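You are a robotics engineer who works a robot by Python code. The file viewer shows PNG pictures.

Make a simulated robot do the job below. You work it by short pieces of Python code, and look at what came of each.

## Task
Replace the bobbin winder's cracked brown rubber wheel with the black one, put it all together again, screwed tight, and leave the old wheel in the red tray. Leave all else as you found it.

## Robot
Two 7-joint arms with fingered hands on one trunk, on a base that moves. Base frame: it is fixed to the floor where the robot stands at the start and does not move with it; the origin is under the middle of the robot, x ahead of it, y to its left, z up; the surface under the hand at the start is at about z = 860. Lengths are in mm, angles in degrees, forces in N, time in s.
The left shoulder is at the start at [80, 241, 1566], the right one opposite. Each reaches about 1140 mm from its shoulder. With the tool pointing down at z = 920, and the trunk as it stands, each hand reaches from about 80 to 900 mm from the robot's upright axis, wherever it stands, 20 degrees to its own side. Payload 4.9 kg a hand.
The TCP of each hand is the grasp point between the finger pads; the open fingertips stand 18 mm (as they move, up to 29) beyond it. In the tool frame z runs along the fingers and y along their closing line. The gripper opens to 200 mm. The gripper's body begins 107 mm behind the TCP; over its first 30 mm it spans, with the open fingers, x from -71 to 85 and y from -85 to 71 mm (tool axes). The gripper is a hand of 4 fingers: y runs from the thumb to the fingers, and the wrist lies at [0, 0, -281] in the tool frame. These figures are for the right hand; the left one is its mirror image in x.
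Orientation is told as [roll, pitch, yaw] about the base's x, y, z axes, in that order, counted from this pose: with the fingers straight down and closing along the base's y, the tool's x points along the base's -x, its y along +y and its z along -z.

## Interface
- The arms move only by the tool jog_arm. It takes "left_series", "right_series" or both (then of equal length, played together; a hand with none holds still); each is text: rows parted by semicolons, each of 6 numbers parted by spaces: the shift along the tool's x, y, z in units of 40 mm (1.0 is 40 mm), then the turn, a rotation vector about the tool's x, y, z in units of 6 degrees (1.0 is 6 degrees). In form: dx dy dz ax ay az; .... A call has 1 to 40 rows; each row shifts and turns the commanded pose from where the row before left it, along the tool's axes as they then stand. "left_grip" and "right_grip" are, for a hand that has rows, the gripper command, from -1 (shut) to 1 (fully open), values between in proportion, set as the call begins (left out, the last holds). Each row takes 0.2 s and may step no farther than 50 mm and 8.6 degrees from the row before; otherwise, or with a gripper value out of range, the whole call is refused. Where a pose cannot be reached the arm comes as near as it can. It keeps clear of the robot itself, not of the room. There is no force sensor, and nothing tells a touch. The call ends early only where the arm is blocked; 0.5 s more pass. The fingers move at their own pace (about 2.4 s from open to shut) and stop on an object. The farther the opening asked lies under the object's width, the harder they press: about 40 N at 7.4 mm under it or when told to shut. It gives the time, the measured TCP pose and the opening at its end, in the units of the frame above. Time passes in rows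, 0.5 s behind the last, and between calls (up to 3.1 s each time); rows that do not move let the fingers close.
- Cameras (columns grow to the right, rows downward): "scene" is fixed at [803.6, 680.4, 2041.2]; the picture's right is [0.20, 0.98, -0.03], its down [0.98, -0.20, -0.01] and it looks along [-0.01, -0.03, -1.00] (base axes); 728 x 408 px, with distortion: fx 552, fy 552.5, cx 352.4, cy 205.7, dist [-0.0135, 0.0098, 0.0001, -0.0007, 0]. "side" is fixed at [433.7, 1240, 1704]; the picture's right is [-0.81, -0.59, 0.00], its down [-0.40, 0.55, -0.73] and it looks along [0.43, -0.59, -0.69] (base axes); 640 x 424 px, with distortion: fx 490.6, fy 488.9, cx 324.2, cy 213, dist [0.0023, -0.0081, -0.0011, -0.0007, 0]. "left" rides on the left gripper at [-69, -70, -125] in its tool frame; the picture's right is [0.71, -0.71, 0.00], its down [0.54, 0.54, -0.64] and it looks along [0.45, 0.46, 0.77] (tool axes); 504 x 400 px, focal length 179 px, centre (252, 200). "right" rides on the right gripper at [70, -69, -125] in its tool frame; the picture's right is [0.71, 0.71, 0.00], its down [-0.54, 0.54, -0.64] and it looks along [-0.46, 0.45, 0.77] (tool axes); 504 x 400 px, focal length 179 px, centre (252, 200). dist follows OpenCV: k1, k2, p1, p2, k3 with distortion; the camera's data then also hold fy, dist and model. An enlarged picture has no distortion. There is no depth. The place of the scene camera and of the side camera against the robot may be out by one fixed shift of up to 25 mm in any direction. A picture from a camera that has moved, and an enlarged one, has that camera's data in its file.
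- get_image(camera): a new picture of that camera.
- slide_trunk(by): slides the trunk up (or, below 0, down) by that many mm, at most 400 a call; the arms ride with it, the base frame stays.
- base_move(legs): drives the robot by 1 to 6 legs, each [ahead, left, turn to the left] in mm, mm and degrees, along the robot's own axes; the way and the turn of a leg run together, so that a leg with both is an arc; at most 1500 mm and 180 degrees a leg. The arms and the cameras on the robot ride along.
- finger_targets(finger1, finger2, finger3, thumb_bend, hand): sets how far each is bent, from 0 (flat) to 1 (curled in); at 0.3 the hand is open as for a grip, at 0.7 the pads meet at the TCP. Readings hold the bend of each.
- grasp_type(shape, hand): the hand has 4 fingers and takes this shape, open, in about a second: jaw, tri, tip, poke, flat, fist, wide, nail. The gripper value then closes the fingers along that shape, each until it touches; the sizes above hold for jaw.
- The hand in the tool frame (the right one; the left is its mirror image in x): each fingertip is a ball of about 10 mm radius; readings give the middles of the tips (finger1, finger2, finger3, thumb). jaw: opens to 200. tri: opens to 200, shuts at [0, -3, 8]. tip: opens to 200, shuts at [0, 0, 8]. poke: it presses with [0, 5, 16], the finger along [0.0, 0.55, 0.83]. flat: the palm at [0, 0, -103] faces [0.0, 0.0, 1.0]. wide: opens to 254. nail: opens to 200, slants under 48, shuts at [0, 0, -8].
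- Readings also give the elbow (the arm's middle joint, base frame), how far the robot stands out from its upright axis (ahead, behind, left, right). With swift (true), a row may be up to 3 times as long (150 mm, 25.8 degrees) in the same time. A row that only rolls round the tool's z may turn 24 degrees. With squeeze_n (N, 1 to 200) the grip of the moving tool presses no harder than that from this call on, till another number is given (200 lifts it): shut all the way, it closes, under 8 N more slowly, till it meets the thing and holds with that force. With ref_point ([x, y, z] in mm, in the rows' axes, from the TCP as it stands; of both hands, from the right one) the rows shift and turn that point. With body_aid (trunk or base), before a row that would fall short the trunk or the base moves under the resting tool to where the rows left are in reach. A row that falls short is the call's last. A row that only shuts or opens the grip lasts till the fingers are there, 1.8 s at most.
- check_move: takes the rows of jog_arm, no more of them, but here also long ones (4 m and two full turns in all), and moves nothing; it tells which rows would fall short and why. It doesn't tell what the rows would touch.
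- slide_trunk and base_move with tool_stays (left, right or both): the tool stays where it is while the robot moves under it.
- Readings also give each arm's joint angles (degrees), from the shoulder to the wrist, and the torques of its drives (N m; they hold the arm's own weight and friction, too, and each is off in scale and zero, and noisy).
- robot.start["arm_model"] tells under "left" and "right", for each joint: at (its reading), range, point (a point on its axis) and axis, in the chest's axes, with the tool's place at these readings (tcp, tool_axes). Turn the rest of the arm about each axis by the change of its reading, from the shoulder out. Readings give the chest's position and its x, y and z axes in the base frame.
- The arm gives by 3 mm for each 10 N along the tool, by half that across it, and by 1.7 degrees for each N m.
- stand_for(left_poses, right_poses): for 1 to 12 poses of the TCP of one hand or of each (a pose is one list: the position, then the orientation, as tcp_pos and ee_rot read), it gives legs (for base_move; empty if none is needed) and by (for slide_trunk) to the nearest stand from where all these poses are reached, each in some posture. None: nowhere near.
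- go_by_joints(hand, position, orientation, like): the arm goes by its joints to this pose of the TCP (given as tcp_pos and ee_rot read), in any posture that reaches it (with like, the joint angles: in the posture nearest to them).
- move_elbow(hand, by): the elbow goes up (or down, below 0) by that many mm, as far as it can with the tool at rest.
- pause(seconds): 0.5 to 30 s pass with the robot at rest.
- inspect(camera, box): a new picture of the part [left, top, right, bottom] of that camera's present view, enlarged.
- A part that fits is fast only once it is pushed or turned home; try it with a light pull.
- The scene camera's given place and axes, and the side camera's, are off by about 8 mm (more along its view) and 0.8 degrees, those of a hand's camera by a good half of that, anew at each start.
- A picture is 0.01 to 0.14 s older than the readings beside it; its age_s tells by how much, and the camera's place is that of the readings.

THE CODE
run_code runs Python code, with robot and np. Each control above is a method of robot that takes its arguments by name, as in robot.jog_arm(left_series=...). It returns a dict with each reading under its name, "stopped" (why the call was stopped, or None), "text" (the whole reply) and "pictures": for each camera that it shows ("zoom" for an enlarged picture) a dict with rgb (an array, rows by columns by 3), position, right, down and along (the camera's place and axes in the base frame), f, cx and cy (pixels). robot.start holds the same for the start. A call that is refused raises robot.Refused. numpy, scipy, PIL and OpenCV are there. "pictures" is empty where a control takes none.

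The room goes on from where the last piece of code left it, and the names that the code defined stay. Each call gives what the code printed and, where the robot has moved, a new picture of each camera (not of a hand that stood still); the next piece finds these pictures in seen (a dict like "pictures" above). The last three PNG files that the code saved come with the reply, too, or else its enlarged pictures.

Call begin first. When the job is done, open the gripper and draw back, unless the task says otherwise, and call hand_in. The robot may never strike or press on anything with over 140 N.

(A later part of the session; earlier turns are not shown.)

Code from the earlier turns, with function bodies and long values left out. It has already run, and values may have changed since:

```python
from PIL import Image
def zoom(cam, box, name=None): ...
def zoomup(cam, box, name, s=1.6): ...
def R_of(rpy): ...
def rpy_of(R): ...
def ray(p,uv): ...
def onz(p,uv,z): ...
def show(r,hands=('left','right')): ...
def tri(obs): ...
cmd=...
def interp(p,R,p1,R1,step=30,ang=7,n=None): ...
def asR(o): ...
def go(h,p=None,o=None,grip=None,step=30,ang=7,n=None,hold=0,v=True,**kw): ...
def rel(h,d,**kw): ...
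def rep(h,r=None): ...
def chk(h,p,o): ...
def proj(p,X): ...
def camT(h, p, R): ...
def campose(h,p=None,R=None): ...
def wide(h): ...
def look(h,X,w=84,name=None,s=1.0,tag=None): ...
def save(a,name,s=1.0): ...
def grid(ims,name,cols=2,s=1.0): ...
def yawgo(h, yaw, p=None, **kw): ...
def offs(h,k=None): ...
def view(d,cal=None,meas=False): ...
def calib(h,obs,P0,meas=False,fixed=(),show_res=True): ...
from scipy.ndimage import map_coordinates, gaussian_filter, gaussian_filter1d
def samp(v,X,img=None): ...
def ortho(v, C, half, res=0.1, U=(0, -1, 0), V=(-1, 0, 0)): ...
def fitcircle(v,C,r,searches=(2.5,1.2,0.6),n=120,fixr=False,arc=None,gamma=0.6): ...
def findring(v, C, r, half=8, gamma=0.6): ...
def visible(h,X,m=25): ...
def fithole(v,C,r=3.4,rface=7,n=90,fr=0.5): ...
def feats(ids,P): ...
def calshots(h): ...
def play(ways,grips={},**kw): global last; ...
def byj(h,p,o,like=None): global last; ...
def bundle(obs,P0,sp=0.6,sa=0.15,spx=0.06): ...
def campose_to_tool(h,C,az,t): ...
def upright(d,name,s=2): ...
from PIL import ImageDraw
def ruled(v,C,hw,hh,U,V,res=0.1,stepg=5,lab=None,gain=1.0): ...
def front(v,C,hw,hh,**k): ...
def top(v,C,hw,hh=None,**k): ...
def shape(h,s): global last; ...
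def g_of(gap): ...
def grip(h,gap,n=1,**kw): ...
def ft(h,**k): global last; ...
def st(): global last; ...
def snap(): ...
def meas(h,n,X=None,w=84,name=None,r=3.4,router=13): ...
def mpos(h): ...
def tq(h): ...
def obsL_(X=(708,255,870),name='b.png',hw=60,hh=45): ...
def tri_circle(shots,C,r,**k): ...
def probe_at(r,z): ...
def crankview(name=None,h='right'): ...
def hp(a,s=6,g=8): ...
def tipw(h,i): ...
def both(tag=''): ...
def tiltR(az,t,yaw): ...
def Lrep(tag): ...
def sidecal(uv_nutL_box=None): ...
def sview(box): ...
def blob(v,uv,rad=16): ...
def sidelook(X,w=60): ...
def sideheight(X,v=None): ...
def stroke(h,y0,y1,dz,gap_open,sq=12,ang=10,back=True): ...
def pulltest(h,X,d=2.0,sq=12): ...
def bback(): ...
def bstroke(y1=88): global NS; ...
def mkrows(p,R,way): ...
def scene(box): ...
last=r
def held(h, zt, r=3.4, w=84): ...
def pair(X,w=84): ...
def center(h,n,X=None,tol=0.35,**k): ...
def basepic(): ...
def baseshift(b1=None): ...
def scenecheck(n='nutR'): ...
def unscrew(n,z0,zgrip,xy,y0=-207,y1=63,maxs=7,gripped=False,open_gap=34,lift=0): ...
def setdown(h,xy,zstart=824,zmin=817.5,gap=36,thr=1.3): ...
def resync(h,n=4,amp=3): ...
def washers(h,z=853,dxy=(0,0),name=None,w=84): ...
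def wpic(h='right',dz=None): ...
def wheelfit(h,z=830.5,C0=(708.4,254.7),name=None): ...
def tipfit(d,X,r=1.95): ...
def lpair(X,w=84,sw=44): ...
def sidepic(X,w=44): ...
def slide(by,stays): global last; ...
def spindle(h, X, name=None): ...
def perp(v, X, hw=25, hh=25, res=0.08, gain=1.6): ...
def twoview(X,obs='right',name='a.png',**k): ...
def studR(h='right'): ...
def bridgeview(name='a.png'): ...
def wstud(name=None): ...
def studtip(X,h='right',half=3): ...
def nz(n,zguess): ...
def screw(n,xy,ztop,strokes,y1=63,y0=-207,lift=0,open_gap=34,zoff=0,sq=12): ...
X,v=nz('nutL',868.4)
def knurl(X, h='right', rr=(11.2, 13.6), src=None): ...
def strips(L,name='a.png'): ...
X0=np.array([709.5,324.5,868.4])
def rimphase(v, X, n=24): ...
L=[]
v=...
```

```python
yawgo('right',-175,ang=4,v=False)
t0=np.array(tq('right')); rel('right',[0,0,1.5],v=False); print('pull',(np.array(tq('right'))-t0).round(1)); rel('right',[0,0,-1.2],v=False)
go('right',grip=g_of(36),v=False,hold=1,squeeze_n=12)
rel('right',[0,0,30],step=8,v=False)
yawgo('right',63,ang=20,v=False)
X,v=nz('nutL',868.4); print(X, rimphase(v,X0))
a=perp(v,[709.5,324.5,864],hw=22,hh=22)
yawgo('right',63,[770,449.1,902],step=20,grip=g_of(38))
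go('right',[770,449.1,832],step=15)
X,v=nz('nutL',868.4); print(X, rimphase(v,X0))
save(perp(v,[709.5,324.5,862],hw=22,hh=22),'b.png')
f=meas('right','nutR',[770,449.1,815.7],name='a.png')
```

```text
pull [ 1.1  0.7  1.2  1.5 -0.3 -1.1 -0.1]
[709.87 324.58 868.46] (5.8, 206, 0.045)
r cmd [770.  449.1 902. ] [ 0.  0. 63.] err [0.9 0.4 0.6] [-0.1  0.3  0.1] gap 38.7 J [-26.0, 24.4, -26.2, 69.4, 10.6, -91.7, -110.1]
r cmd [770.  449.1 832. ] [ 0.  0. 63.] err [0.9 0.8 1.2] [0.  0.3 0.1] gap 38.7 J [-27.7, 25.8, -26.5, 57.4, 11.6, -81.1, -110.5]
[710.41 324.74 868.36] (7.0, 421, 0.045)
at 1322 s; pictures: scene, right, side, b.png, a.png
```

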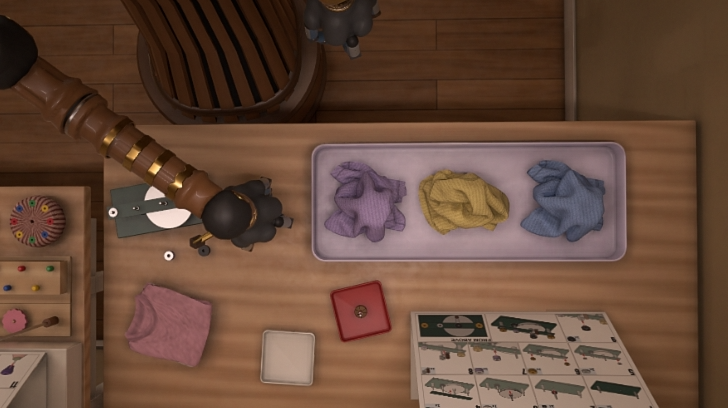

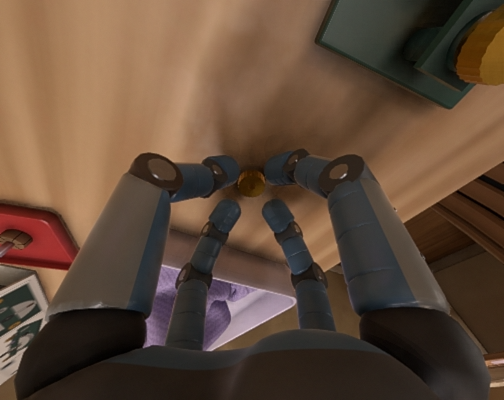

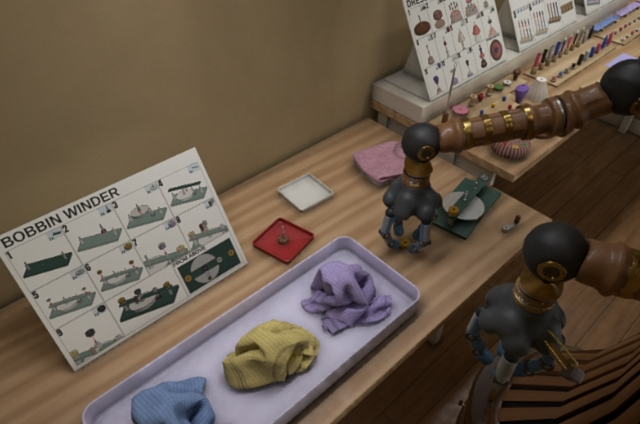

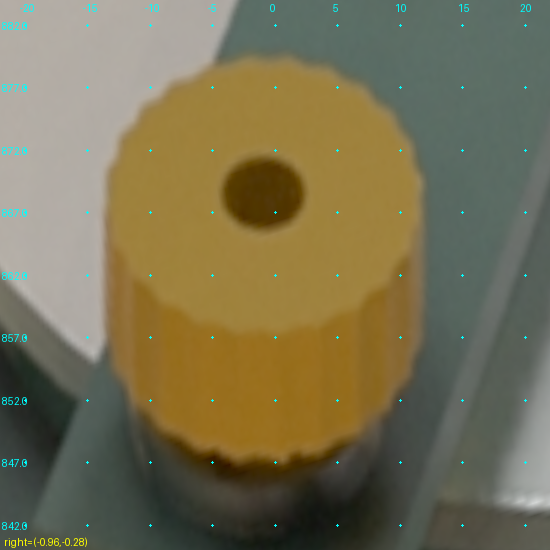

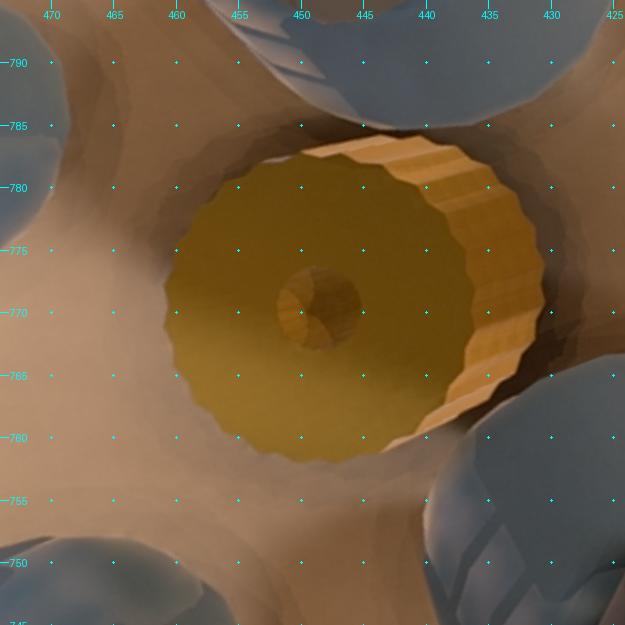

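```python
go('right',[770.3,448.5,824],step=4,v=False)
resync('right',n=4,amp=2)
v=view(look('right',[770,449,815.7],84)); C=findring(v,[770.3,448.5,815.7],12.4,half=4); f=fitcircle(v,C,12.4,searches=(1,0.6)); print(f)
go('right',[f['C'][0],f['C'][1],820.0],step=3)
grip('right',17,3,squeeze_n=12)
rel('right',[0,0,14],step=4)
for zt in (3,4): print(zt,held('right',zt))
X=cmd['right'][0]+[0,0,-3]
twoview(X,hw=22,hh=22)
s1=sidelook([706.5,141,850],30); s2=sidelook([708.3,254.7,865],30); s3=sidelook([707.3,192.9,858],30)
grid([perp(s1,[706.5,141,862.5],hw=15,hh=15),perp(s2,[708.3,254.7,878],hw=15,hh=15),perp(s3,[707.3,192.9,868.5],hw=15,hh=15)],'b.png')
```

```text
resync [ 0.55 -0.04  0.39] [0.36 0.29 0.52] rot [0.11 0.06 0.1 ]
{'C': array([770.49, 448.52, 815.7 ]), 'r': np.float64(12.334912044895697), 'uv': array([247.46, 196.25]), 'mad': 0.1309260514902464, 'n': 120}
r cmd [770.5 448.5 820. ] [ 0.  0. 63.] err [0.1 0.8 0.5] [0.1 0.  0.1] gap 38.7 J [-28.2, 26.5, -26.6, 54.6, 11.9, -78.8, -110.6]
r gap 27.0 [0.67, 0.67, 0.67, 0.65] [[18.8, -0.8, 6.2], [-0.5, 19.1, 5.8], [-18.9, -0.3, 5.9], [-0.5, -19.8, 5.5]]
r cmd [770.5 448.5 834. ] [ 0.  0. 63.] err [-0.6  1.1 -1.2] [0.1 0.  0.1] gap 26.4 J [-27.6, 25.8, -26.6, 57.6, 11.5, -81.1, -110.4]
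3 None
4 None
at 1328 s; pictures: scene, right, side, a.png, b.png
```

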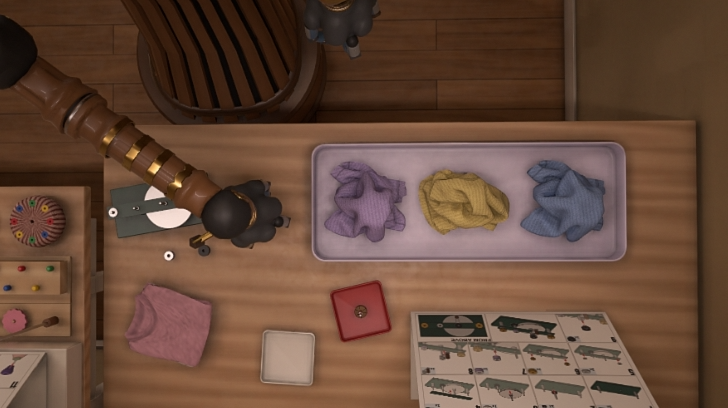

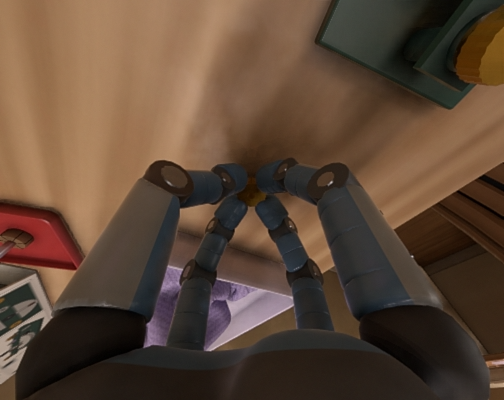

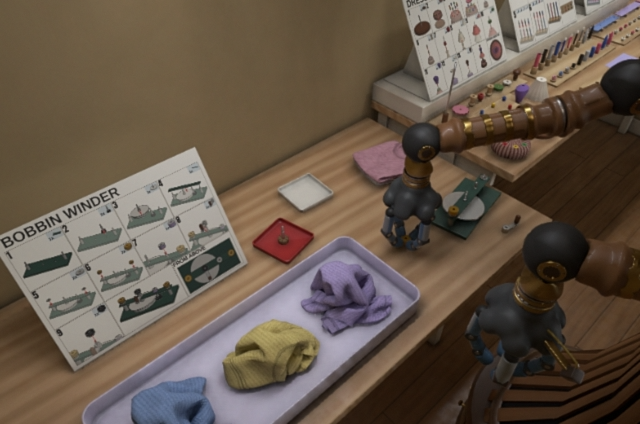

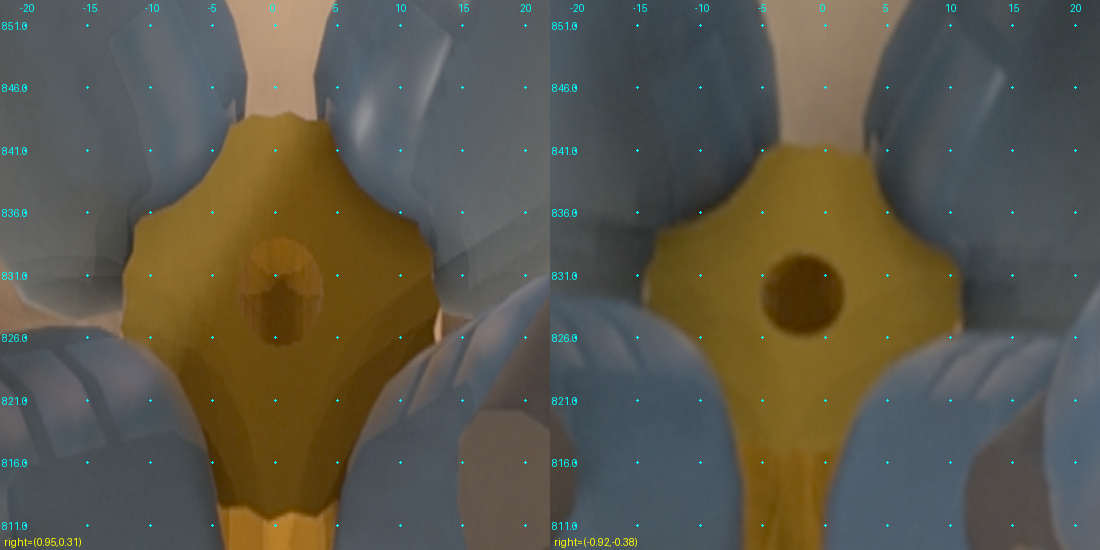

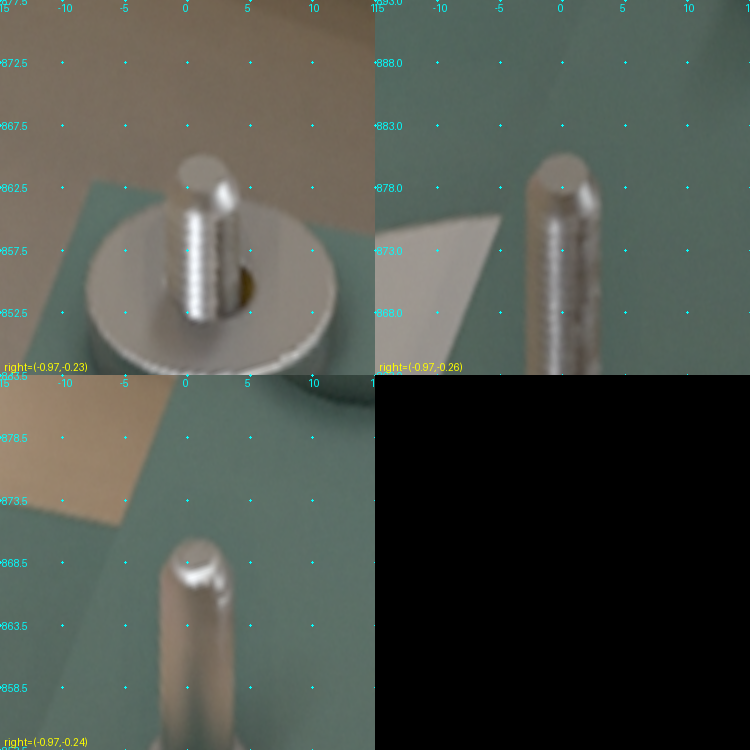

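```python
rel('right',[0,0,76],step=20,v=False)
yawgo('right',-27,[706.3,141,910],step=22)
go('right',[706.3,141,900],v=False)
def studpic(X):
    X=np.array(X,float); v=view(look('right',X,84)); return top(v,X,10,res=0.05,gain=1.7)
a=studpic([706.3,141,862.5]); print(mpos('right')-cmd['right'][0])
b=perp(sidelook([706.5,141,878],36),[706.3,141,880],hw=16,hh=26,res=0.1)
yawgo('right',63)
c=studpic([706.3,141,862.5])
d=perp(sidelook([706.5,141,878],36),[706.3,141,880],hw=16,hh=26,res=0.1)
print(held('right',4))
grid([a,c],'a.png'); grid([b,d],'b.png')
```

```text
r cmd [706.3 141.  910. ] [  0.   0. -27.] err [ 0.4  1.7 -1.6] [-0.1  0.2 -0.2] gap 26.4 J [-6.6, -0.9, -8.0, 101.0, -0.2, -100.3, -55.8]
[-0.9   0.38 -0.4 ]
r cmd [706.3 141.  900. ] [ 0.  0. 63.] err [ 1.2  1.9 -0.4] [-0.  -0.1 -0. ] gap 26.4 J [-7.5, -1.0, -7.1, 99.9, -0.2, -98.7, -146.0]
(array([-0.41,  0.12,  4.  ]), np.float64(3.24))
at 1336 s; pictures: scene, right, side, a.png, b.png
```

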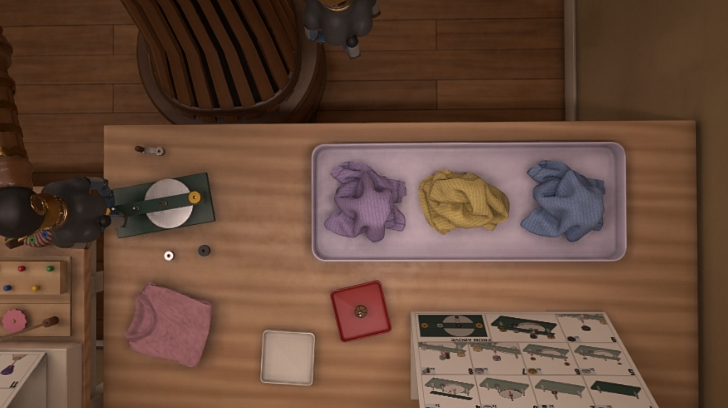

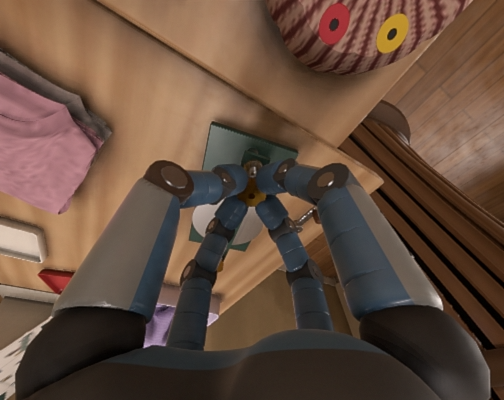

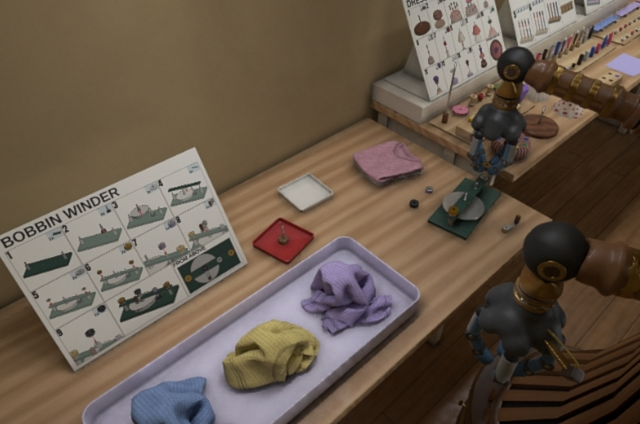

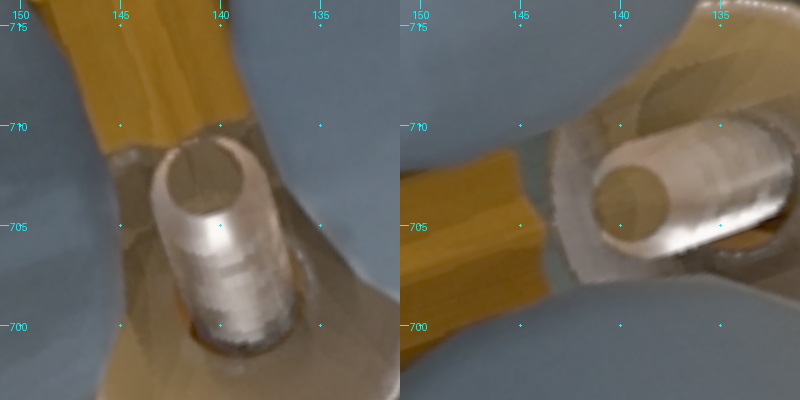

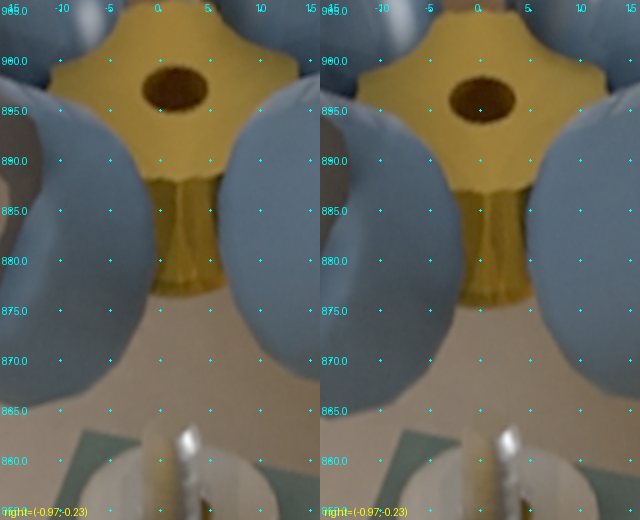

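```python
xy=[706.0,139.4]
go('right',xy+[897],v=False)
c=studpic([706.3,141,862.5])
go('right',xy+[885],step=4,v=False); t0=np.array(tq('right'))
d=perp(sidelook([706.5,141,872],36),[706.3,141,872],hw=16,hh=20,res=0.1)
print(mpos('right'))
grid([c,d],'a.png')
```

```text
[706.  140.9 883.6]
at 1338 s; pictures: scene, right, side, a.png
```

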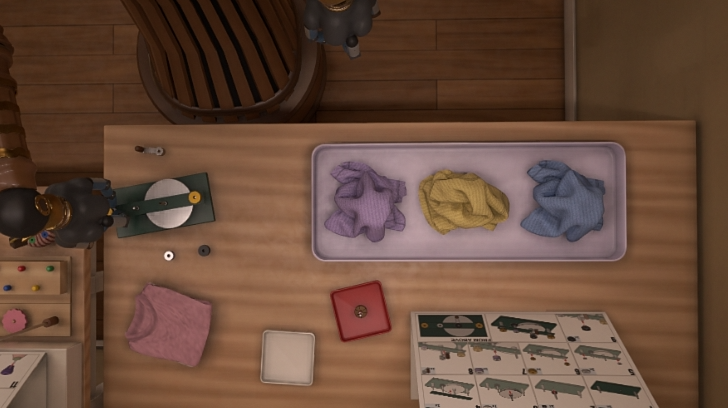

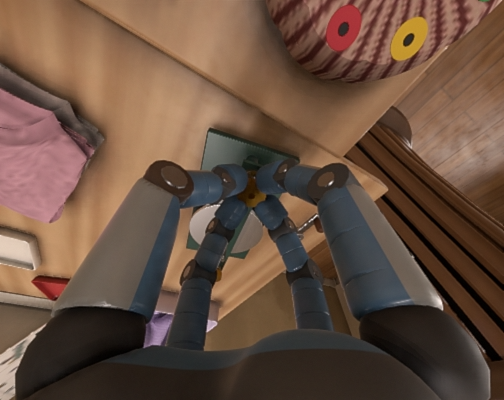

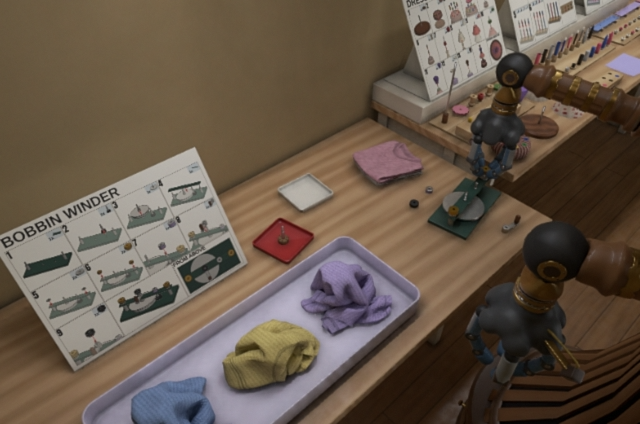

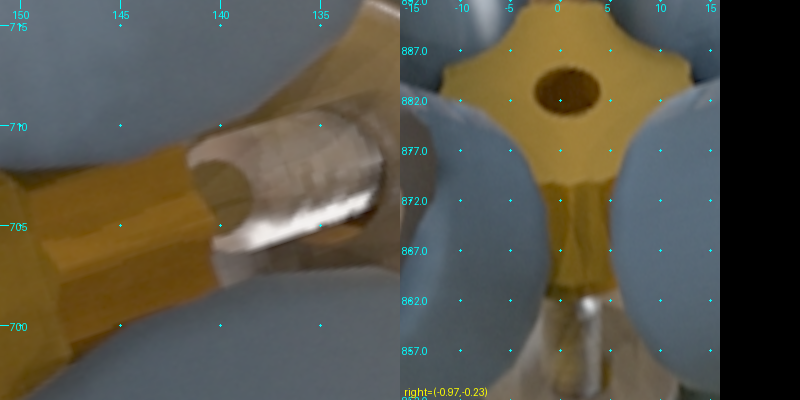

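```python
xy=[705.9,139.7]; zprev=None
for z in [882,880,878.5,877,876,875,874]:
    go('right',xy+[z],v=False); dq=(np.array(tq('right'))-t0).round(1); X,v=nz('nutR',z-3)
    print(z,dq,mpos('right'),'side',X.round(2))
    if dq[3]<-1.6 or (zprev and zprev-X[2]<0.15): break
    zprev=X[2]
twoview([706.3,141,872.5],hw=22,hh=22)
```

```text
882 [ 0.3  0.3  0.3  0.4  0.1 -0.1 -0. ] [706.4 140.4 880.6] side [705.14 140.68 879.52]
880 [ 0.5 -0.2  0.4 -0.1  0.1 -0.1 -0. ] [705.7 140.3 880. ] side [704.94 140.63 877.55]
878.5 [ 0.   0.5  0.6  0.3 -0.  -0.  -0. ] [705.9 140.1 878.6] side [705.49 140.76 876.33]
877 [ 0.4  1.   0.3  1.2  0.   0.3 -0.1] [704.9 140.4 875. ] side [705.69 140.81 874.25]
876 [ 0.4  0.1  0.8 -1.1 -0.2 -0.4 -0. ] [704.9 140.4 874.8] side [705.2  140.69 873.16]
875 [ 0.2 -2.3  0.7 -2.8 -0.1 -0.8  0. ] [704.8 140.4 874.6] side [705.19 140.69 873.16]
at 1341 s; pictures: scene, right, side, a.png
```

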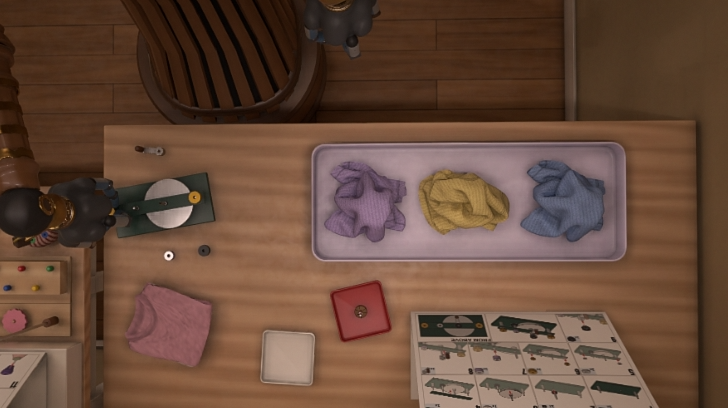

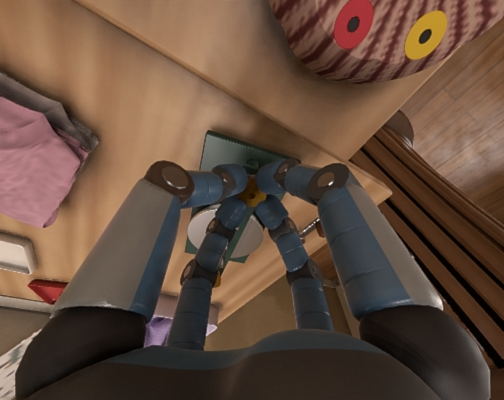

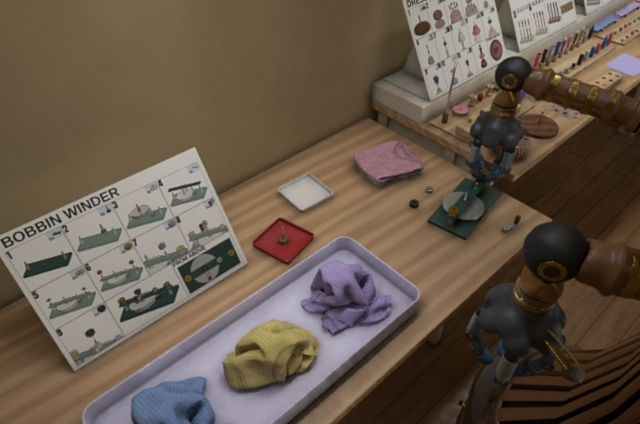

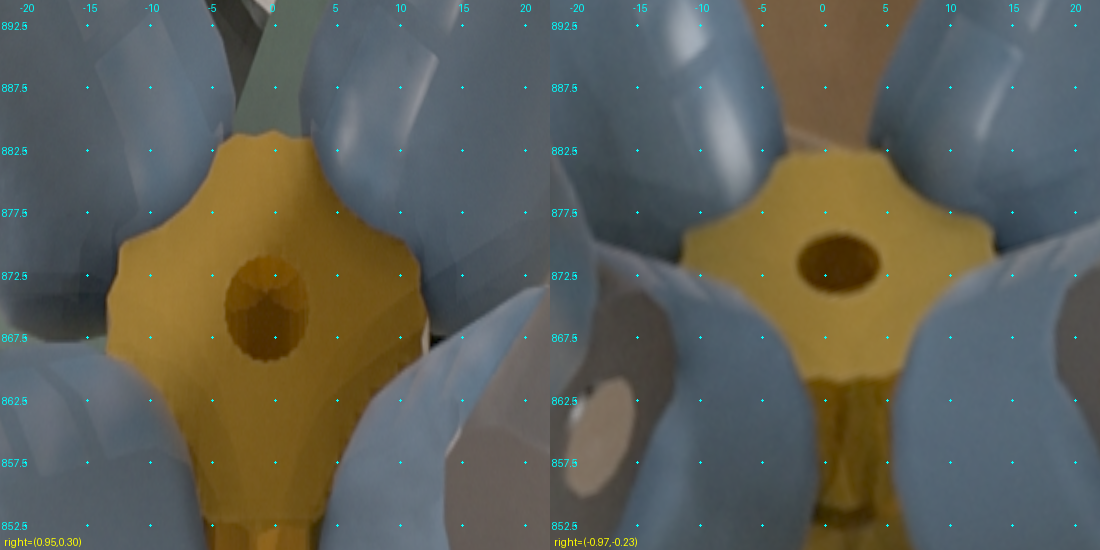

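```python
go('right',[706.1,140.0,875.8],v=False)
zs=[]
for y in (-27,-117,-207):
    yawgo('right',y,cmd['right'][0]+[0.1,0.2,-0.25],ang=8,v=False)
    X,v=nz('nutR',873); zs.append(X[2]); print(y,'side',X.round(2),'err',(mpos('right')-cmd['right'][0]).round(1),tq('right'),last['right_finger_gap'])
assert zs[-1]<872.7
zt,v=screw('nutR',[706.3,140.6],871.75,2,lift=7,zoff=0.8)
save(perp(v,[706.3,141,869],hw=22,hh=22),'a.png')
```

```text
-27 side [705.18 140.68 872.91] err [ 0.2  1.2 -0.8] [-1.4, 12.81, -0.91, 15.97, 0.47, -0.06, 0.26] 27.4
-117 side [705.2  140.69 872.65] err [ 0.1  1.  -0.8] [-0.46, 12.91, 0.03, 15.7, 0.21, -0.18, 0.23] 26.4
-207 side [705.2  140.69 872.41] err [ 0.2  0.8 -1. ] [-1.51, 12.88, -1.11, 16.09, 0.69, 0.13, 0.25] 26.8
0 side z 871.68 err [-0.3  0.  -1.3] [-1.3, 13.55, -0.39, 16.39, 0.45, 0.24, 0.27] 23.2
1 side z 870.91 err [ 0.9 -1.  -2.3] [-0.71, 14.33, 0.27, 17.79, 0.16, 0.13, 0.26] 24.2
at 1380 s; pictures: scene, right, side, a.png
```

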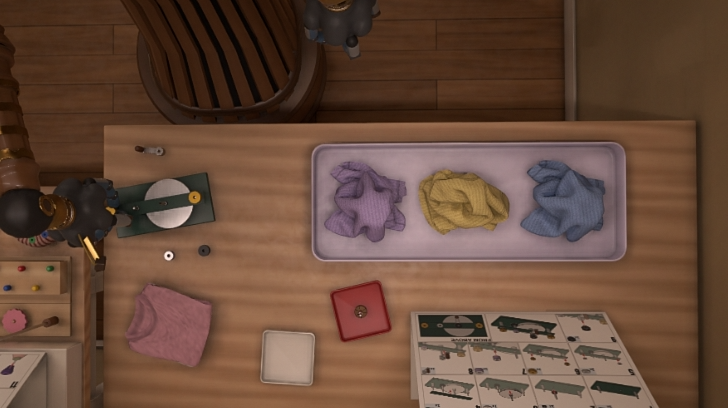

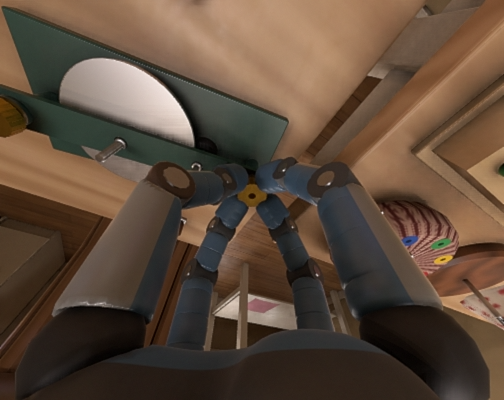

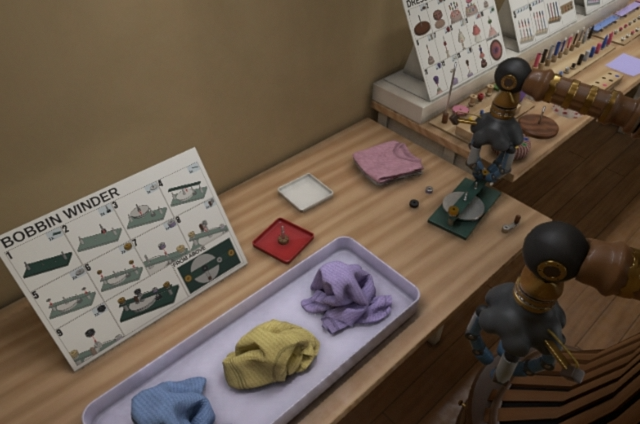

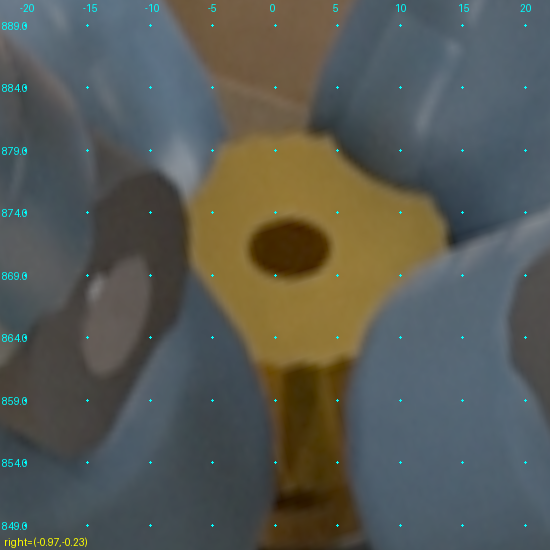

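```python
zt,v=screw('nutR',[706.1,140.9],zt,2,lift=7,zoff=2.4)
go('right',grip=g_of(34),v=False,hold=1)
rel('right',[0,0,8],v=False,step=6)
yawgo('right',63,ang=20,v=False)
resync('right',n=4,amp=2)
go('right',[706.2,141.0,872.3],v=False,step=4)
grip('right',12,3,squeeze_n=28)
hist=[]
for y in range(48,-200,-15):
    yawgo('right',y,cmd['right'][0]+[0,0,-0.03],ang=5,v=False)
    t=tq('right'); hist.append(t[6]); print(y,'tq7',t[6],'gap',last['right_finger_gap'], (mpos('right')-cmd['right'][0]).round(1))
    if t[6]>0.68 or (y<=-147): break
X,v=nz('nutR',869.3); print(X)
save(perp(v,[706.3,141,868.5],hw=22,hh=22),'a.png')
```

```text
0 side z 870.16 err [ 0.3 -0.4 -2.7] [-1.24, 14.86, -0.92, 18.29, 0.74, 0.92, 0.26] 21.6
1 side z 869.41 err [ 0.3 -0.2 -1.8] [-2.65, 12.83, -2.34, 16.01, 1.22, -0.17, 0.24] 22.9
resync [ 0.47  0.81 -1.76] [0.43 0.96 0.46] rot [-0.16 -0.14 -0.13]
r gap 23.7 [0.68, 0.68, 0.67, 0.65] [[18.2, 0.0, 5.1], [0.5, 17.6, 6.2], [-18.6, 0.7, 7.0], [-0.2, -18.6, 7.2]]
48 tq7 0.31 gap 23.7 [-1.   0.5  0. ]
33 tq7 0.29 gap 23.2 [-1.1  0.2  0.6]
18 tq7 0.3 gap 22.8 [-0.8  0.3  0.5]
3 tq7 0.25 gap 22.7 [-0.9  1.2 -0.7]
-12 tq7 0.32 gap 22.7 [-0.5  1.2 -0.7]
-27 tq7 0.33 gap 22.8 [ 0.8  0.8 -1.1]
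-42 tq7 0.38 gap 22.7 [ 1.   0.6 -1.1]
-57 tq7 0.4 gap 22.7 [ 1.3  0.3 -1.1]
-72 tq7 0.42 gap 22.7 [ 1.4  0.4 -0.4]
-87 tq7 0.46 gap 22.7 [ 1.4 -0.  -0.4]
-102 tq7 0.48 gap 22.7 [ 0.3 -0.7 -1. ]
-117 tq7 0.6 gap 22.7 [ 0.2 -0.8 -1. ]
-132 tq7 0.64 gap 22.7 [ 0.1 -1.  -0.9]
-147 tq7 0.68 gap 22.7 [-0.1 -1.1 -0.9]
[704.15 140.44 869.95]
at 1437 s; pictures: scene, right, side, a.png
```

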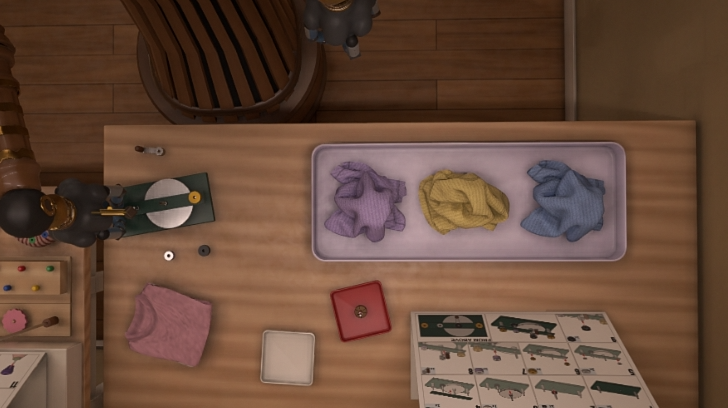

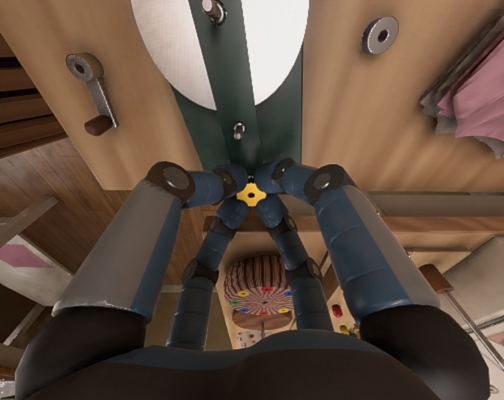

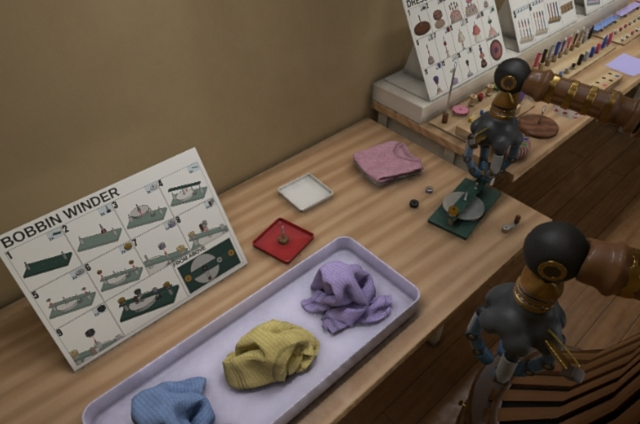

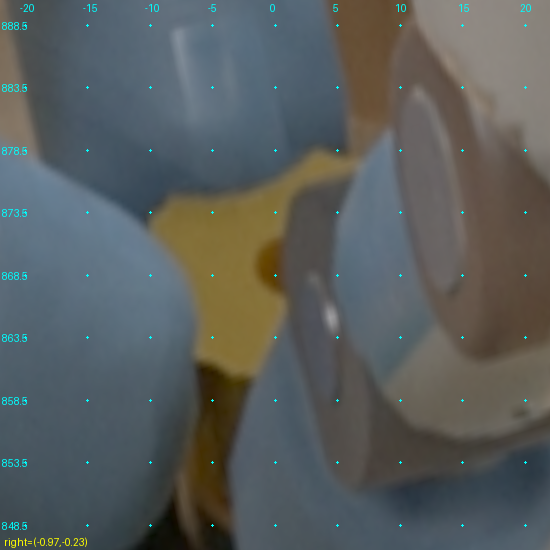

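```python
for y in (-158,-168):
    yawgo('right',y,ang=4,v=False); print(y,tq('right')[6])
yawgo('right',-166,ang=4,v=False)
t0=np.array(tq('right')); rel('right',[0,0,1.5],v=False); print('pull',(np.array(tq('right'))-t0).round(1)); rel('right',[0,0,-1.2],v=False)
go('right',grip=g_of(34),v=False,hold=1,squeeze_n=12)
rel('right',[0,0,36],step=8,v=False)
yawgo('right',45,ang=20,v=False)
yawgo('right',45,[820.3,225.7,905],step=20,grip=g_of(34))
go('right',[820.3,225.7,832],step=15)
X1,v1=nz('nutR',869.3); X2,v2=nz('nutL',868.3); print(X1,X2)
grid([perp(v1,[706.3,141,862],hw=20,hh=22),perp(v2,[709.5,324.5,862],hw=20,hh=22)],'b.png')
v=view(look('right',[820.3,225.7,812.5],84)); C=findring(v,[820.3,225.7,812.5],10.1,half=4); f=fitcircle(v,C,10.1,searches=(1,0.6)); print(f)
save(top(v,[820.3,225.7,812.5],20,res=0.08,gain=1.4),'a.png')
```

```text
-158 0.72
-168 0.72
pull [ 0.   0.4 -0.   1.6  0.1 -0.1  0. ]
r cmd [820.3 225.7 905. ] [ 0.  0. 45.] err [-0.4 -0.5  0.5] [-0.2  0.2 -0.1] gap 33.5 J [-13.8, 16.0, -10.2, 80.1, 2.6, -96.1, -118.4]
r cmd [820.3 225.7 832. ] [ 0.  0. 45.] err [-0.7 -1.   0.2] [-0.3  0.1 -0. ] gap 33.5 J [-14.0, 16.8, -10.7, 68.8, 2.9, -85.5, -118.4]
[704.65 140.56 868.97] [710.4  324.74 868.44]
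{'C': array([821.05, 224.98, 812.5 ]), 'r': np.float64(10.05838641321644), 'uv': array([246.41, 197.36]), 'mad': 0.04238799678230354, 'n': 120}
at 1450 s; pictures: scene, right, side, b.png, a.png
```

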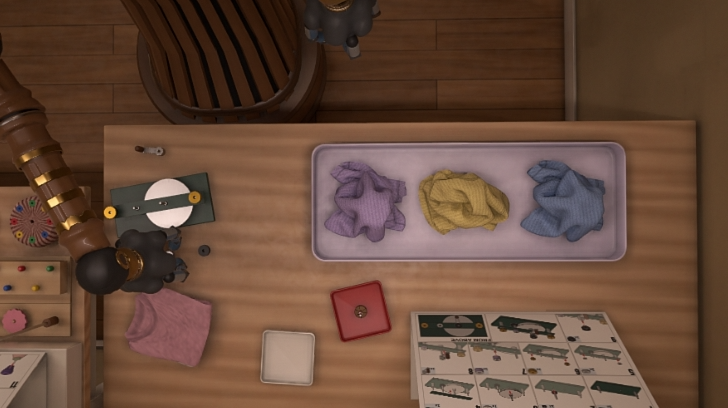

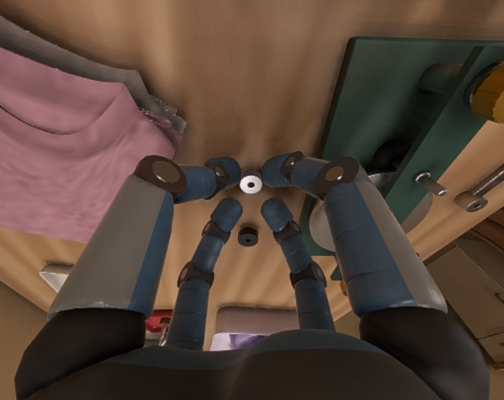

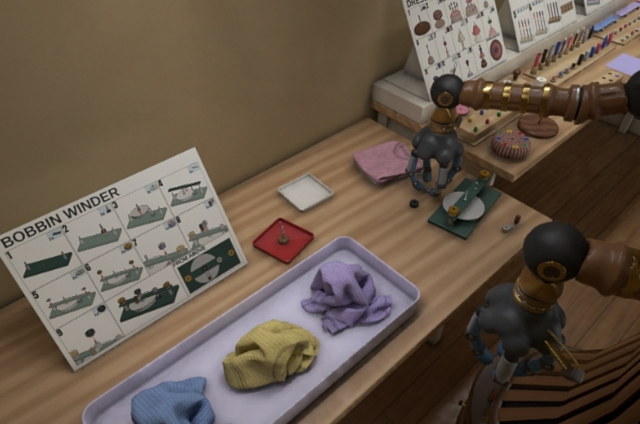

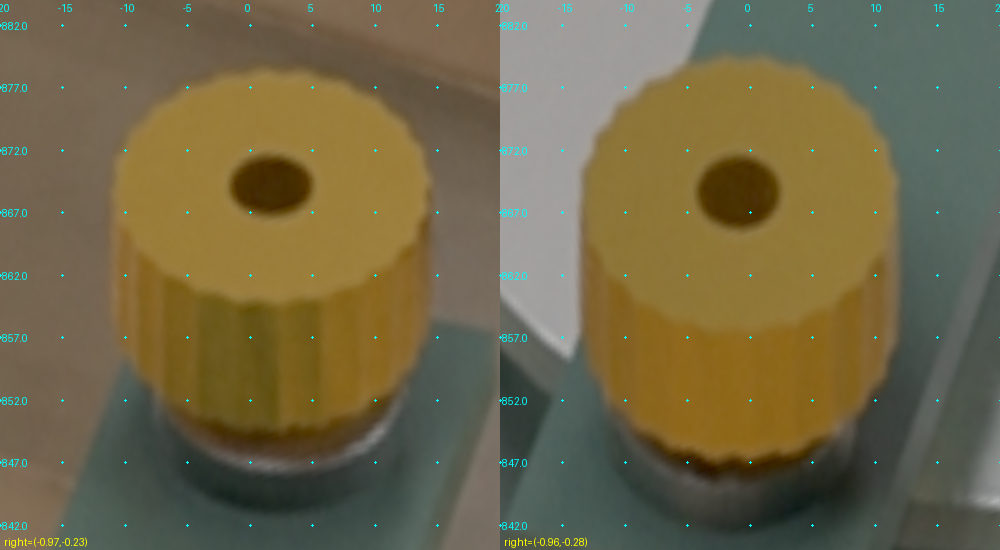

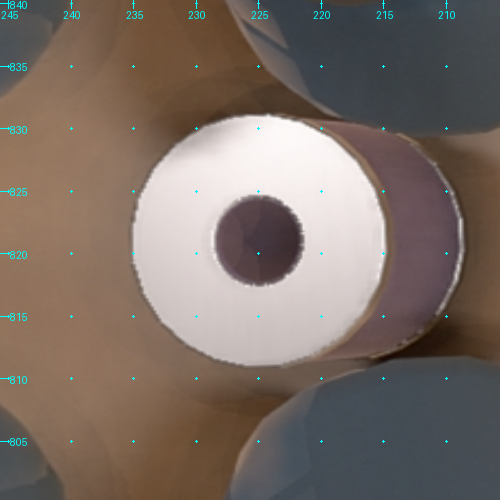

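```python
go('right',[821.05,225.0,824],step=4,v=False)
resync('right',n=4,amp=2)
v=view(look('right',[820.3,225.7,812.5],84)); C=findring(v,[821,225,812.5],10.1,half=4); f=fitcircle(v,C,10.1,searches=(1,0.6)); print(f)
t0=np.array(tq('right'))
go('right',[f['C'][0],f['C'][1],819.3],step=2); print((np.array(tq('right'))-t0).round(1))
grip('right',12,3,squeeze_n=10)
rel('right',[0,0,14],step=3)
X=cmd['right'][0]+[0,0,-6]
twoview(X,hw=20,hh=20)
for zt in (5,6,7): print(zt,held('right',zt,r=3.6))
```

```text
resync [-0.67  0.13  0.95] [0.33 0.32 0.49] rot [-0.3   0.09 -0.  ]
{'C': array([820.01, 224.68, 812.5 ]), 'r': np.float64(10.136567108227162), 'uv': array([253.63, 195.74]), 'mad': 0.04060333446858877, 'n': 120}
r cmd [820.  224.7 819.3] [ 0.  0. 45.] err [ 0.9  1.5 -0.2] [-0.2  0.1 -0. ] gap 33.5 J [-14.0, 17.3, -10.8, 66.2, 3.1, -83.4, -118.4]
[ 0.1 -0.7 -0.1 -1.7 -0.   0.2 -0. ]
r gap 18.2 [0.69, 0.68, 0.69, 0.66] [[16.5, -2.0, 5.8], [-0.2, 16.1, 6.3], [-15.9, 0.1, 6.4], [0.3, -16.2, 7.4]]
r cmd [820.  224.7 833.3] [ 0.  0. 45.] err [-0.8  0.4 -0. ] [-0.3 -0.  -0. ] gap 17.8 J [-13.8, 16.7, -10.8, 69.0, 2.9, -85.5, -118.4]
5 (array([-0.06, -2.06,  5.  ]), np.float64(4.61))
6 (array([ 1.15, -1.7 ,  6.  ]), np.float64(4.82))
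7 (array([-1.42, -0.99,  7.  ]), np.float64(4.61))
at 1457 s; pictures: scene, right, side, a.png
```

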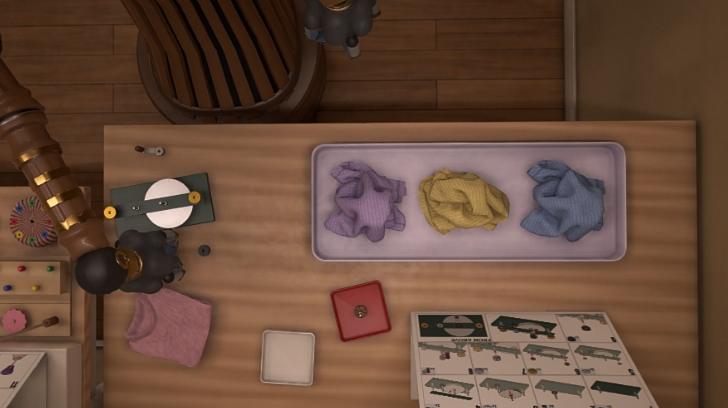

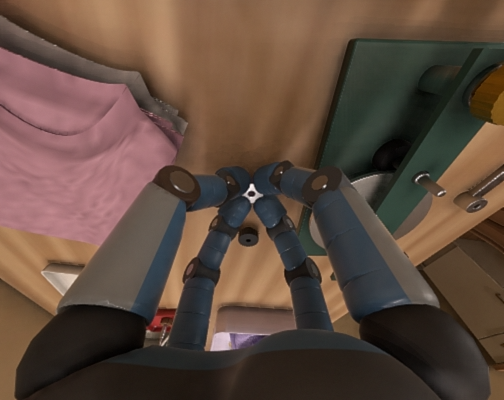

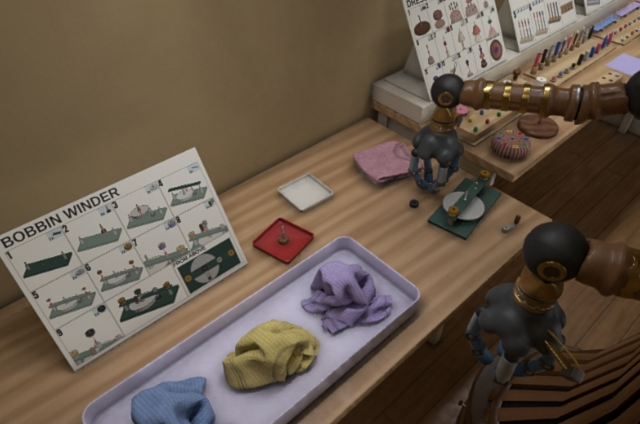

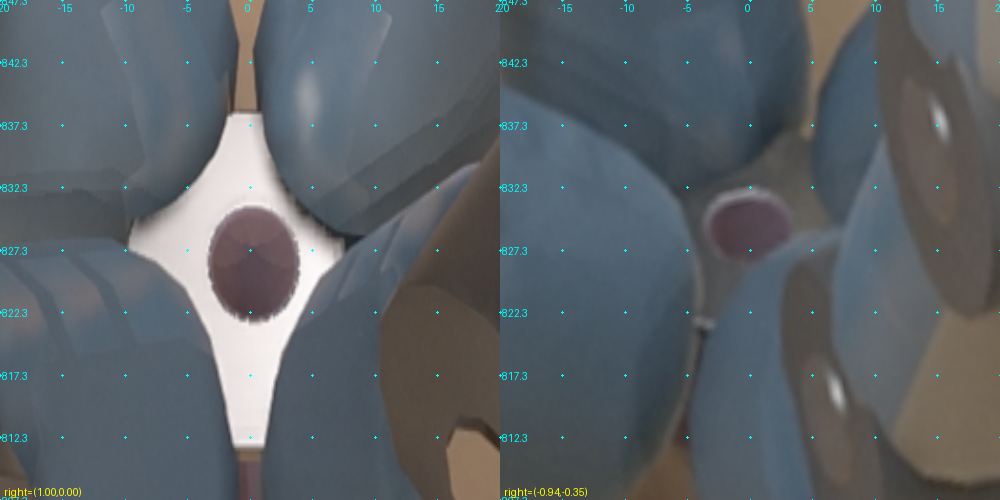

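```python
rel('right',[0,0,76],step=20,v=False)
yawgo('right',-27,[706.8,192.9,909],step=20)
a=studpic([706.8,192.9,868.5]); print(mpos('right')-cmd['right'][0])
b=perp(sidelook([706.8,192.9,886],40),[706.8,192.9,886],hw=16,hh=26,res=0.1)
yawgo('right',63)
c=studpic([706.8,192.9,868.5])
d=perp(sidelook([706.8,192.9,886],40),[706.8,192.9,886],hw=16,hh=26,res=0.1)
grid([a,c],'a.png'); grid([b,d],'b.png')
```

```text
r cmd [706.8 192.9 909. ] [  0.   0. -27.] err [-1.1  0.2  1.3] [-0.1 -0.2 -0.1] gap 16.9 J [-15.6, 0.3, -5.6, 99.9, -0.1, -100.0, -49.2]
[-1.1   0.22  1.31]
r cmd [706.8 192.9 909. ] [ 0.  0. 63.] err [ 1.4  1.4 -0.1] [ 0.  -0.1 -0. ] gap 17.7 J [-14.8, 0.3, -6.2, 99.8, 0.1, -99.8, -139.5]
at 1462 s; pictures: scene, right, side, a.png, b.png
```

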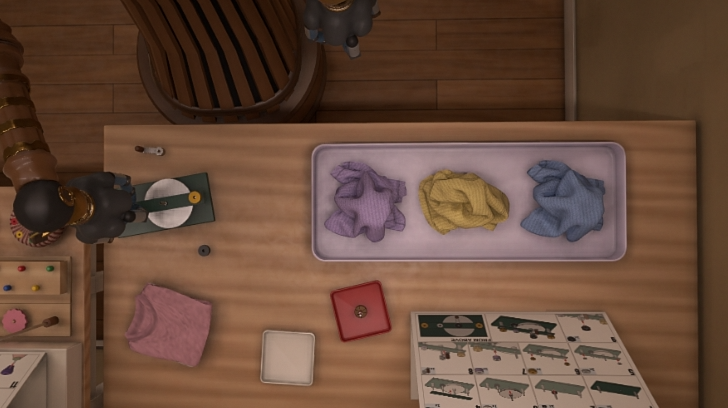

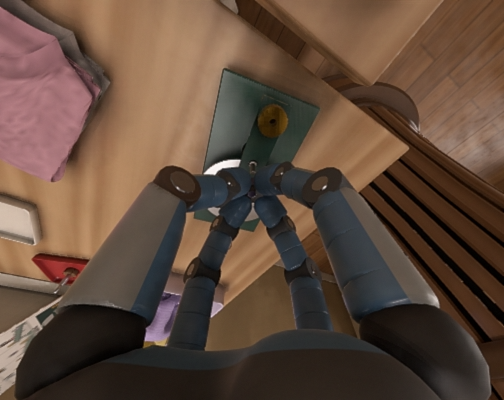

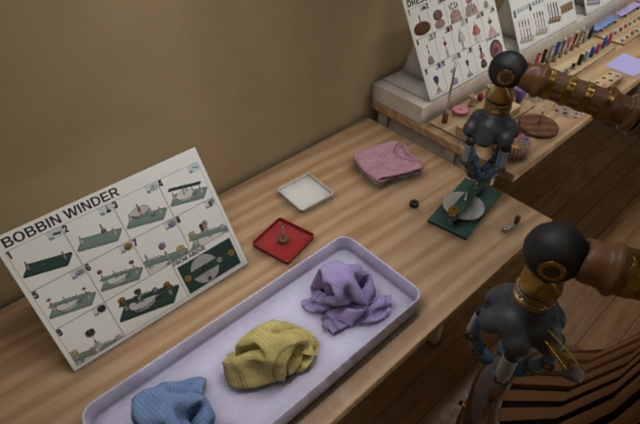

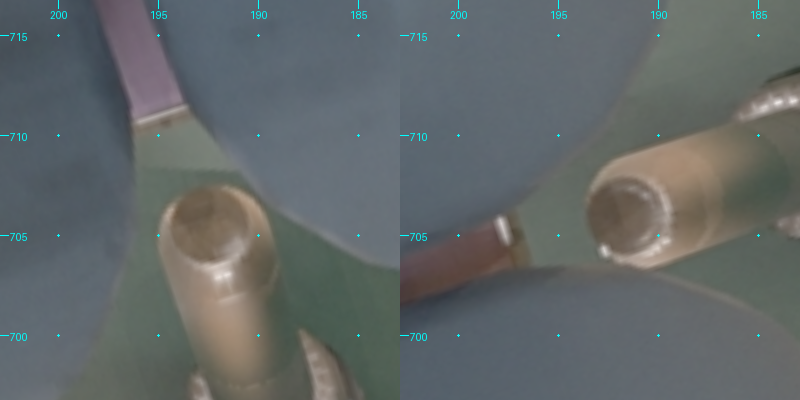

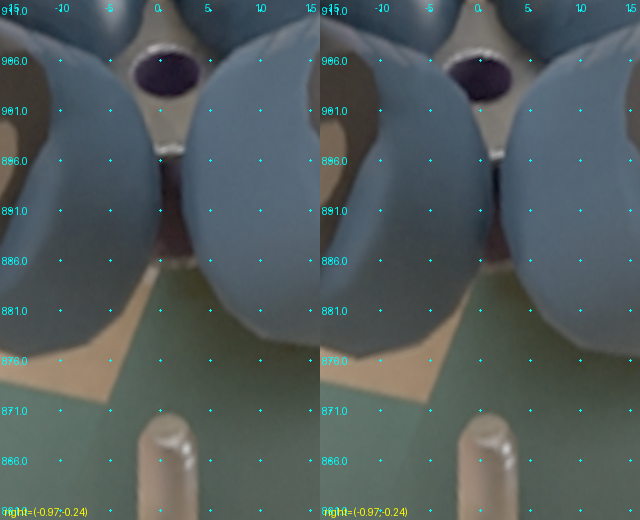

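```python
xy=[705.8,192.3]
go('right',xy+[890],step=6,v=False); t0=np.array(tq('right'))
ims=[perp(sidelook([706.8,192.9,876],36),[706.8,192.9,876],hw=16,hh=20,res=0.1)]
for z in [886,883,880,877,874,872,870.5,869.5,868.5]:
    go('right',xy+[z],v=False); dq=(np.array(tq('right'))-t0).round(1)
    print(z,dq,mpos('right'),last['right_finger_gap'])
    if z in (880,872): ims.append(perp(sidelook([706.8,192.9,870],36),[706.8,192.9,870],hw=16,hh=20,res=0.1))
    if dq[3]<-1.5: break
ims.append(perp(sidelook([706.8,192.9,863],36),[706.8,192.9,863.3],hw=16,hh=20,res=0.1))
ims.append(perp(view(look('right',[706.8,192.9,863],84)),[706.8,192.9,863.3],hw=16,hh=20,res=0.1))
grid(ims,'a.png')
```

```text
886 [-0.2  0.3 -0.3  0.1 -0.   0.   0.1] [705.4 191.8 885.6] 17.7
883 [ 0.2  0.4 -0.1  0.1 -0.   0.1 -0. ] [706.3 192.7 883.1] 17.6
880 [ 0.2  0.   0.  -0.2  0.1  0.   0. ] [705.2 191.7 879.1] 17.6
877 [ 0.   0.7 -0.  -0.6  0.1  0.   0. ] [706.9 192.3 877.8] 17.6
874 [ 0.2  0.6 -0.  -0.3  0.  -0.   0. ] [707.7 192.8 874.4] 17.6
872 [ 0.5  0.5  0.2 -0.3  0.   0.  -0. ] [707.2 191.1 872.2] 17.6
870.5 [ 0.5  0.2 -0.1 -0.1  0.1  0.   0. ] [706.4 191.6 869.9] 17.6
869.5 [-0.4  0.5 -0.5 -1.1  0.  -0.   0.1] [707.2 193.2 869. ] 17.0
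868.5 [ 0.4 -0.2 -0.2 -0.5  0.2  0.1  0. ] [707.1 193.1 868.9] 17.0
at 1467 s; pictures: scene, right, side, a.png
```

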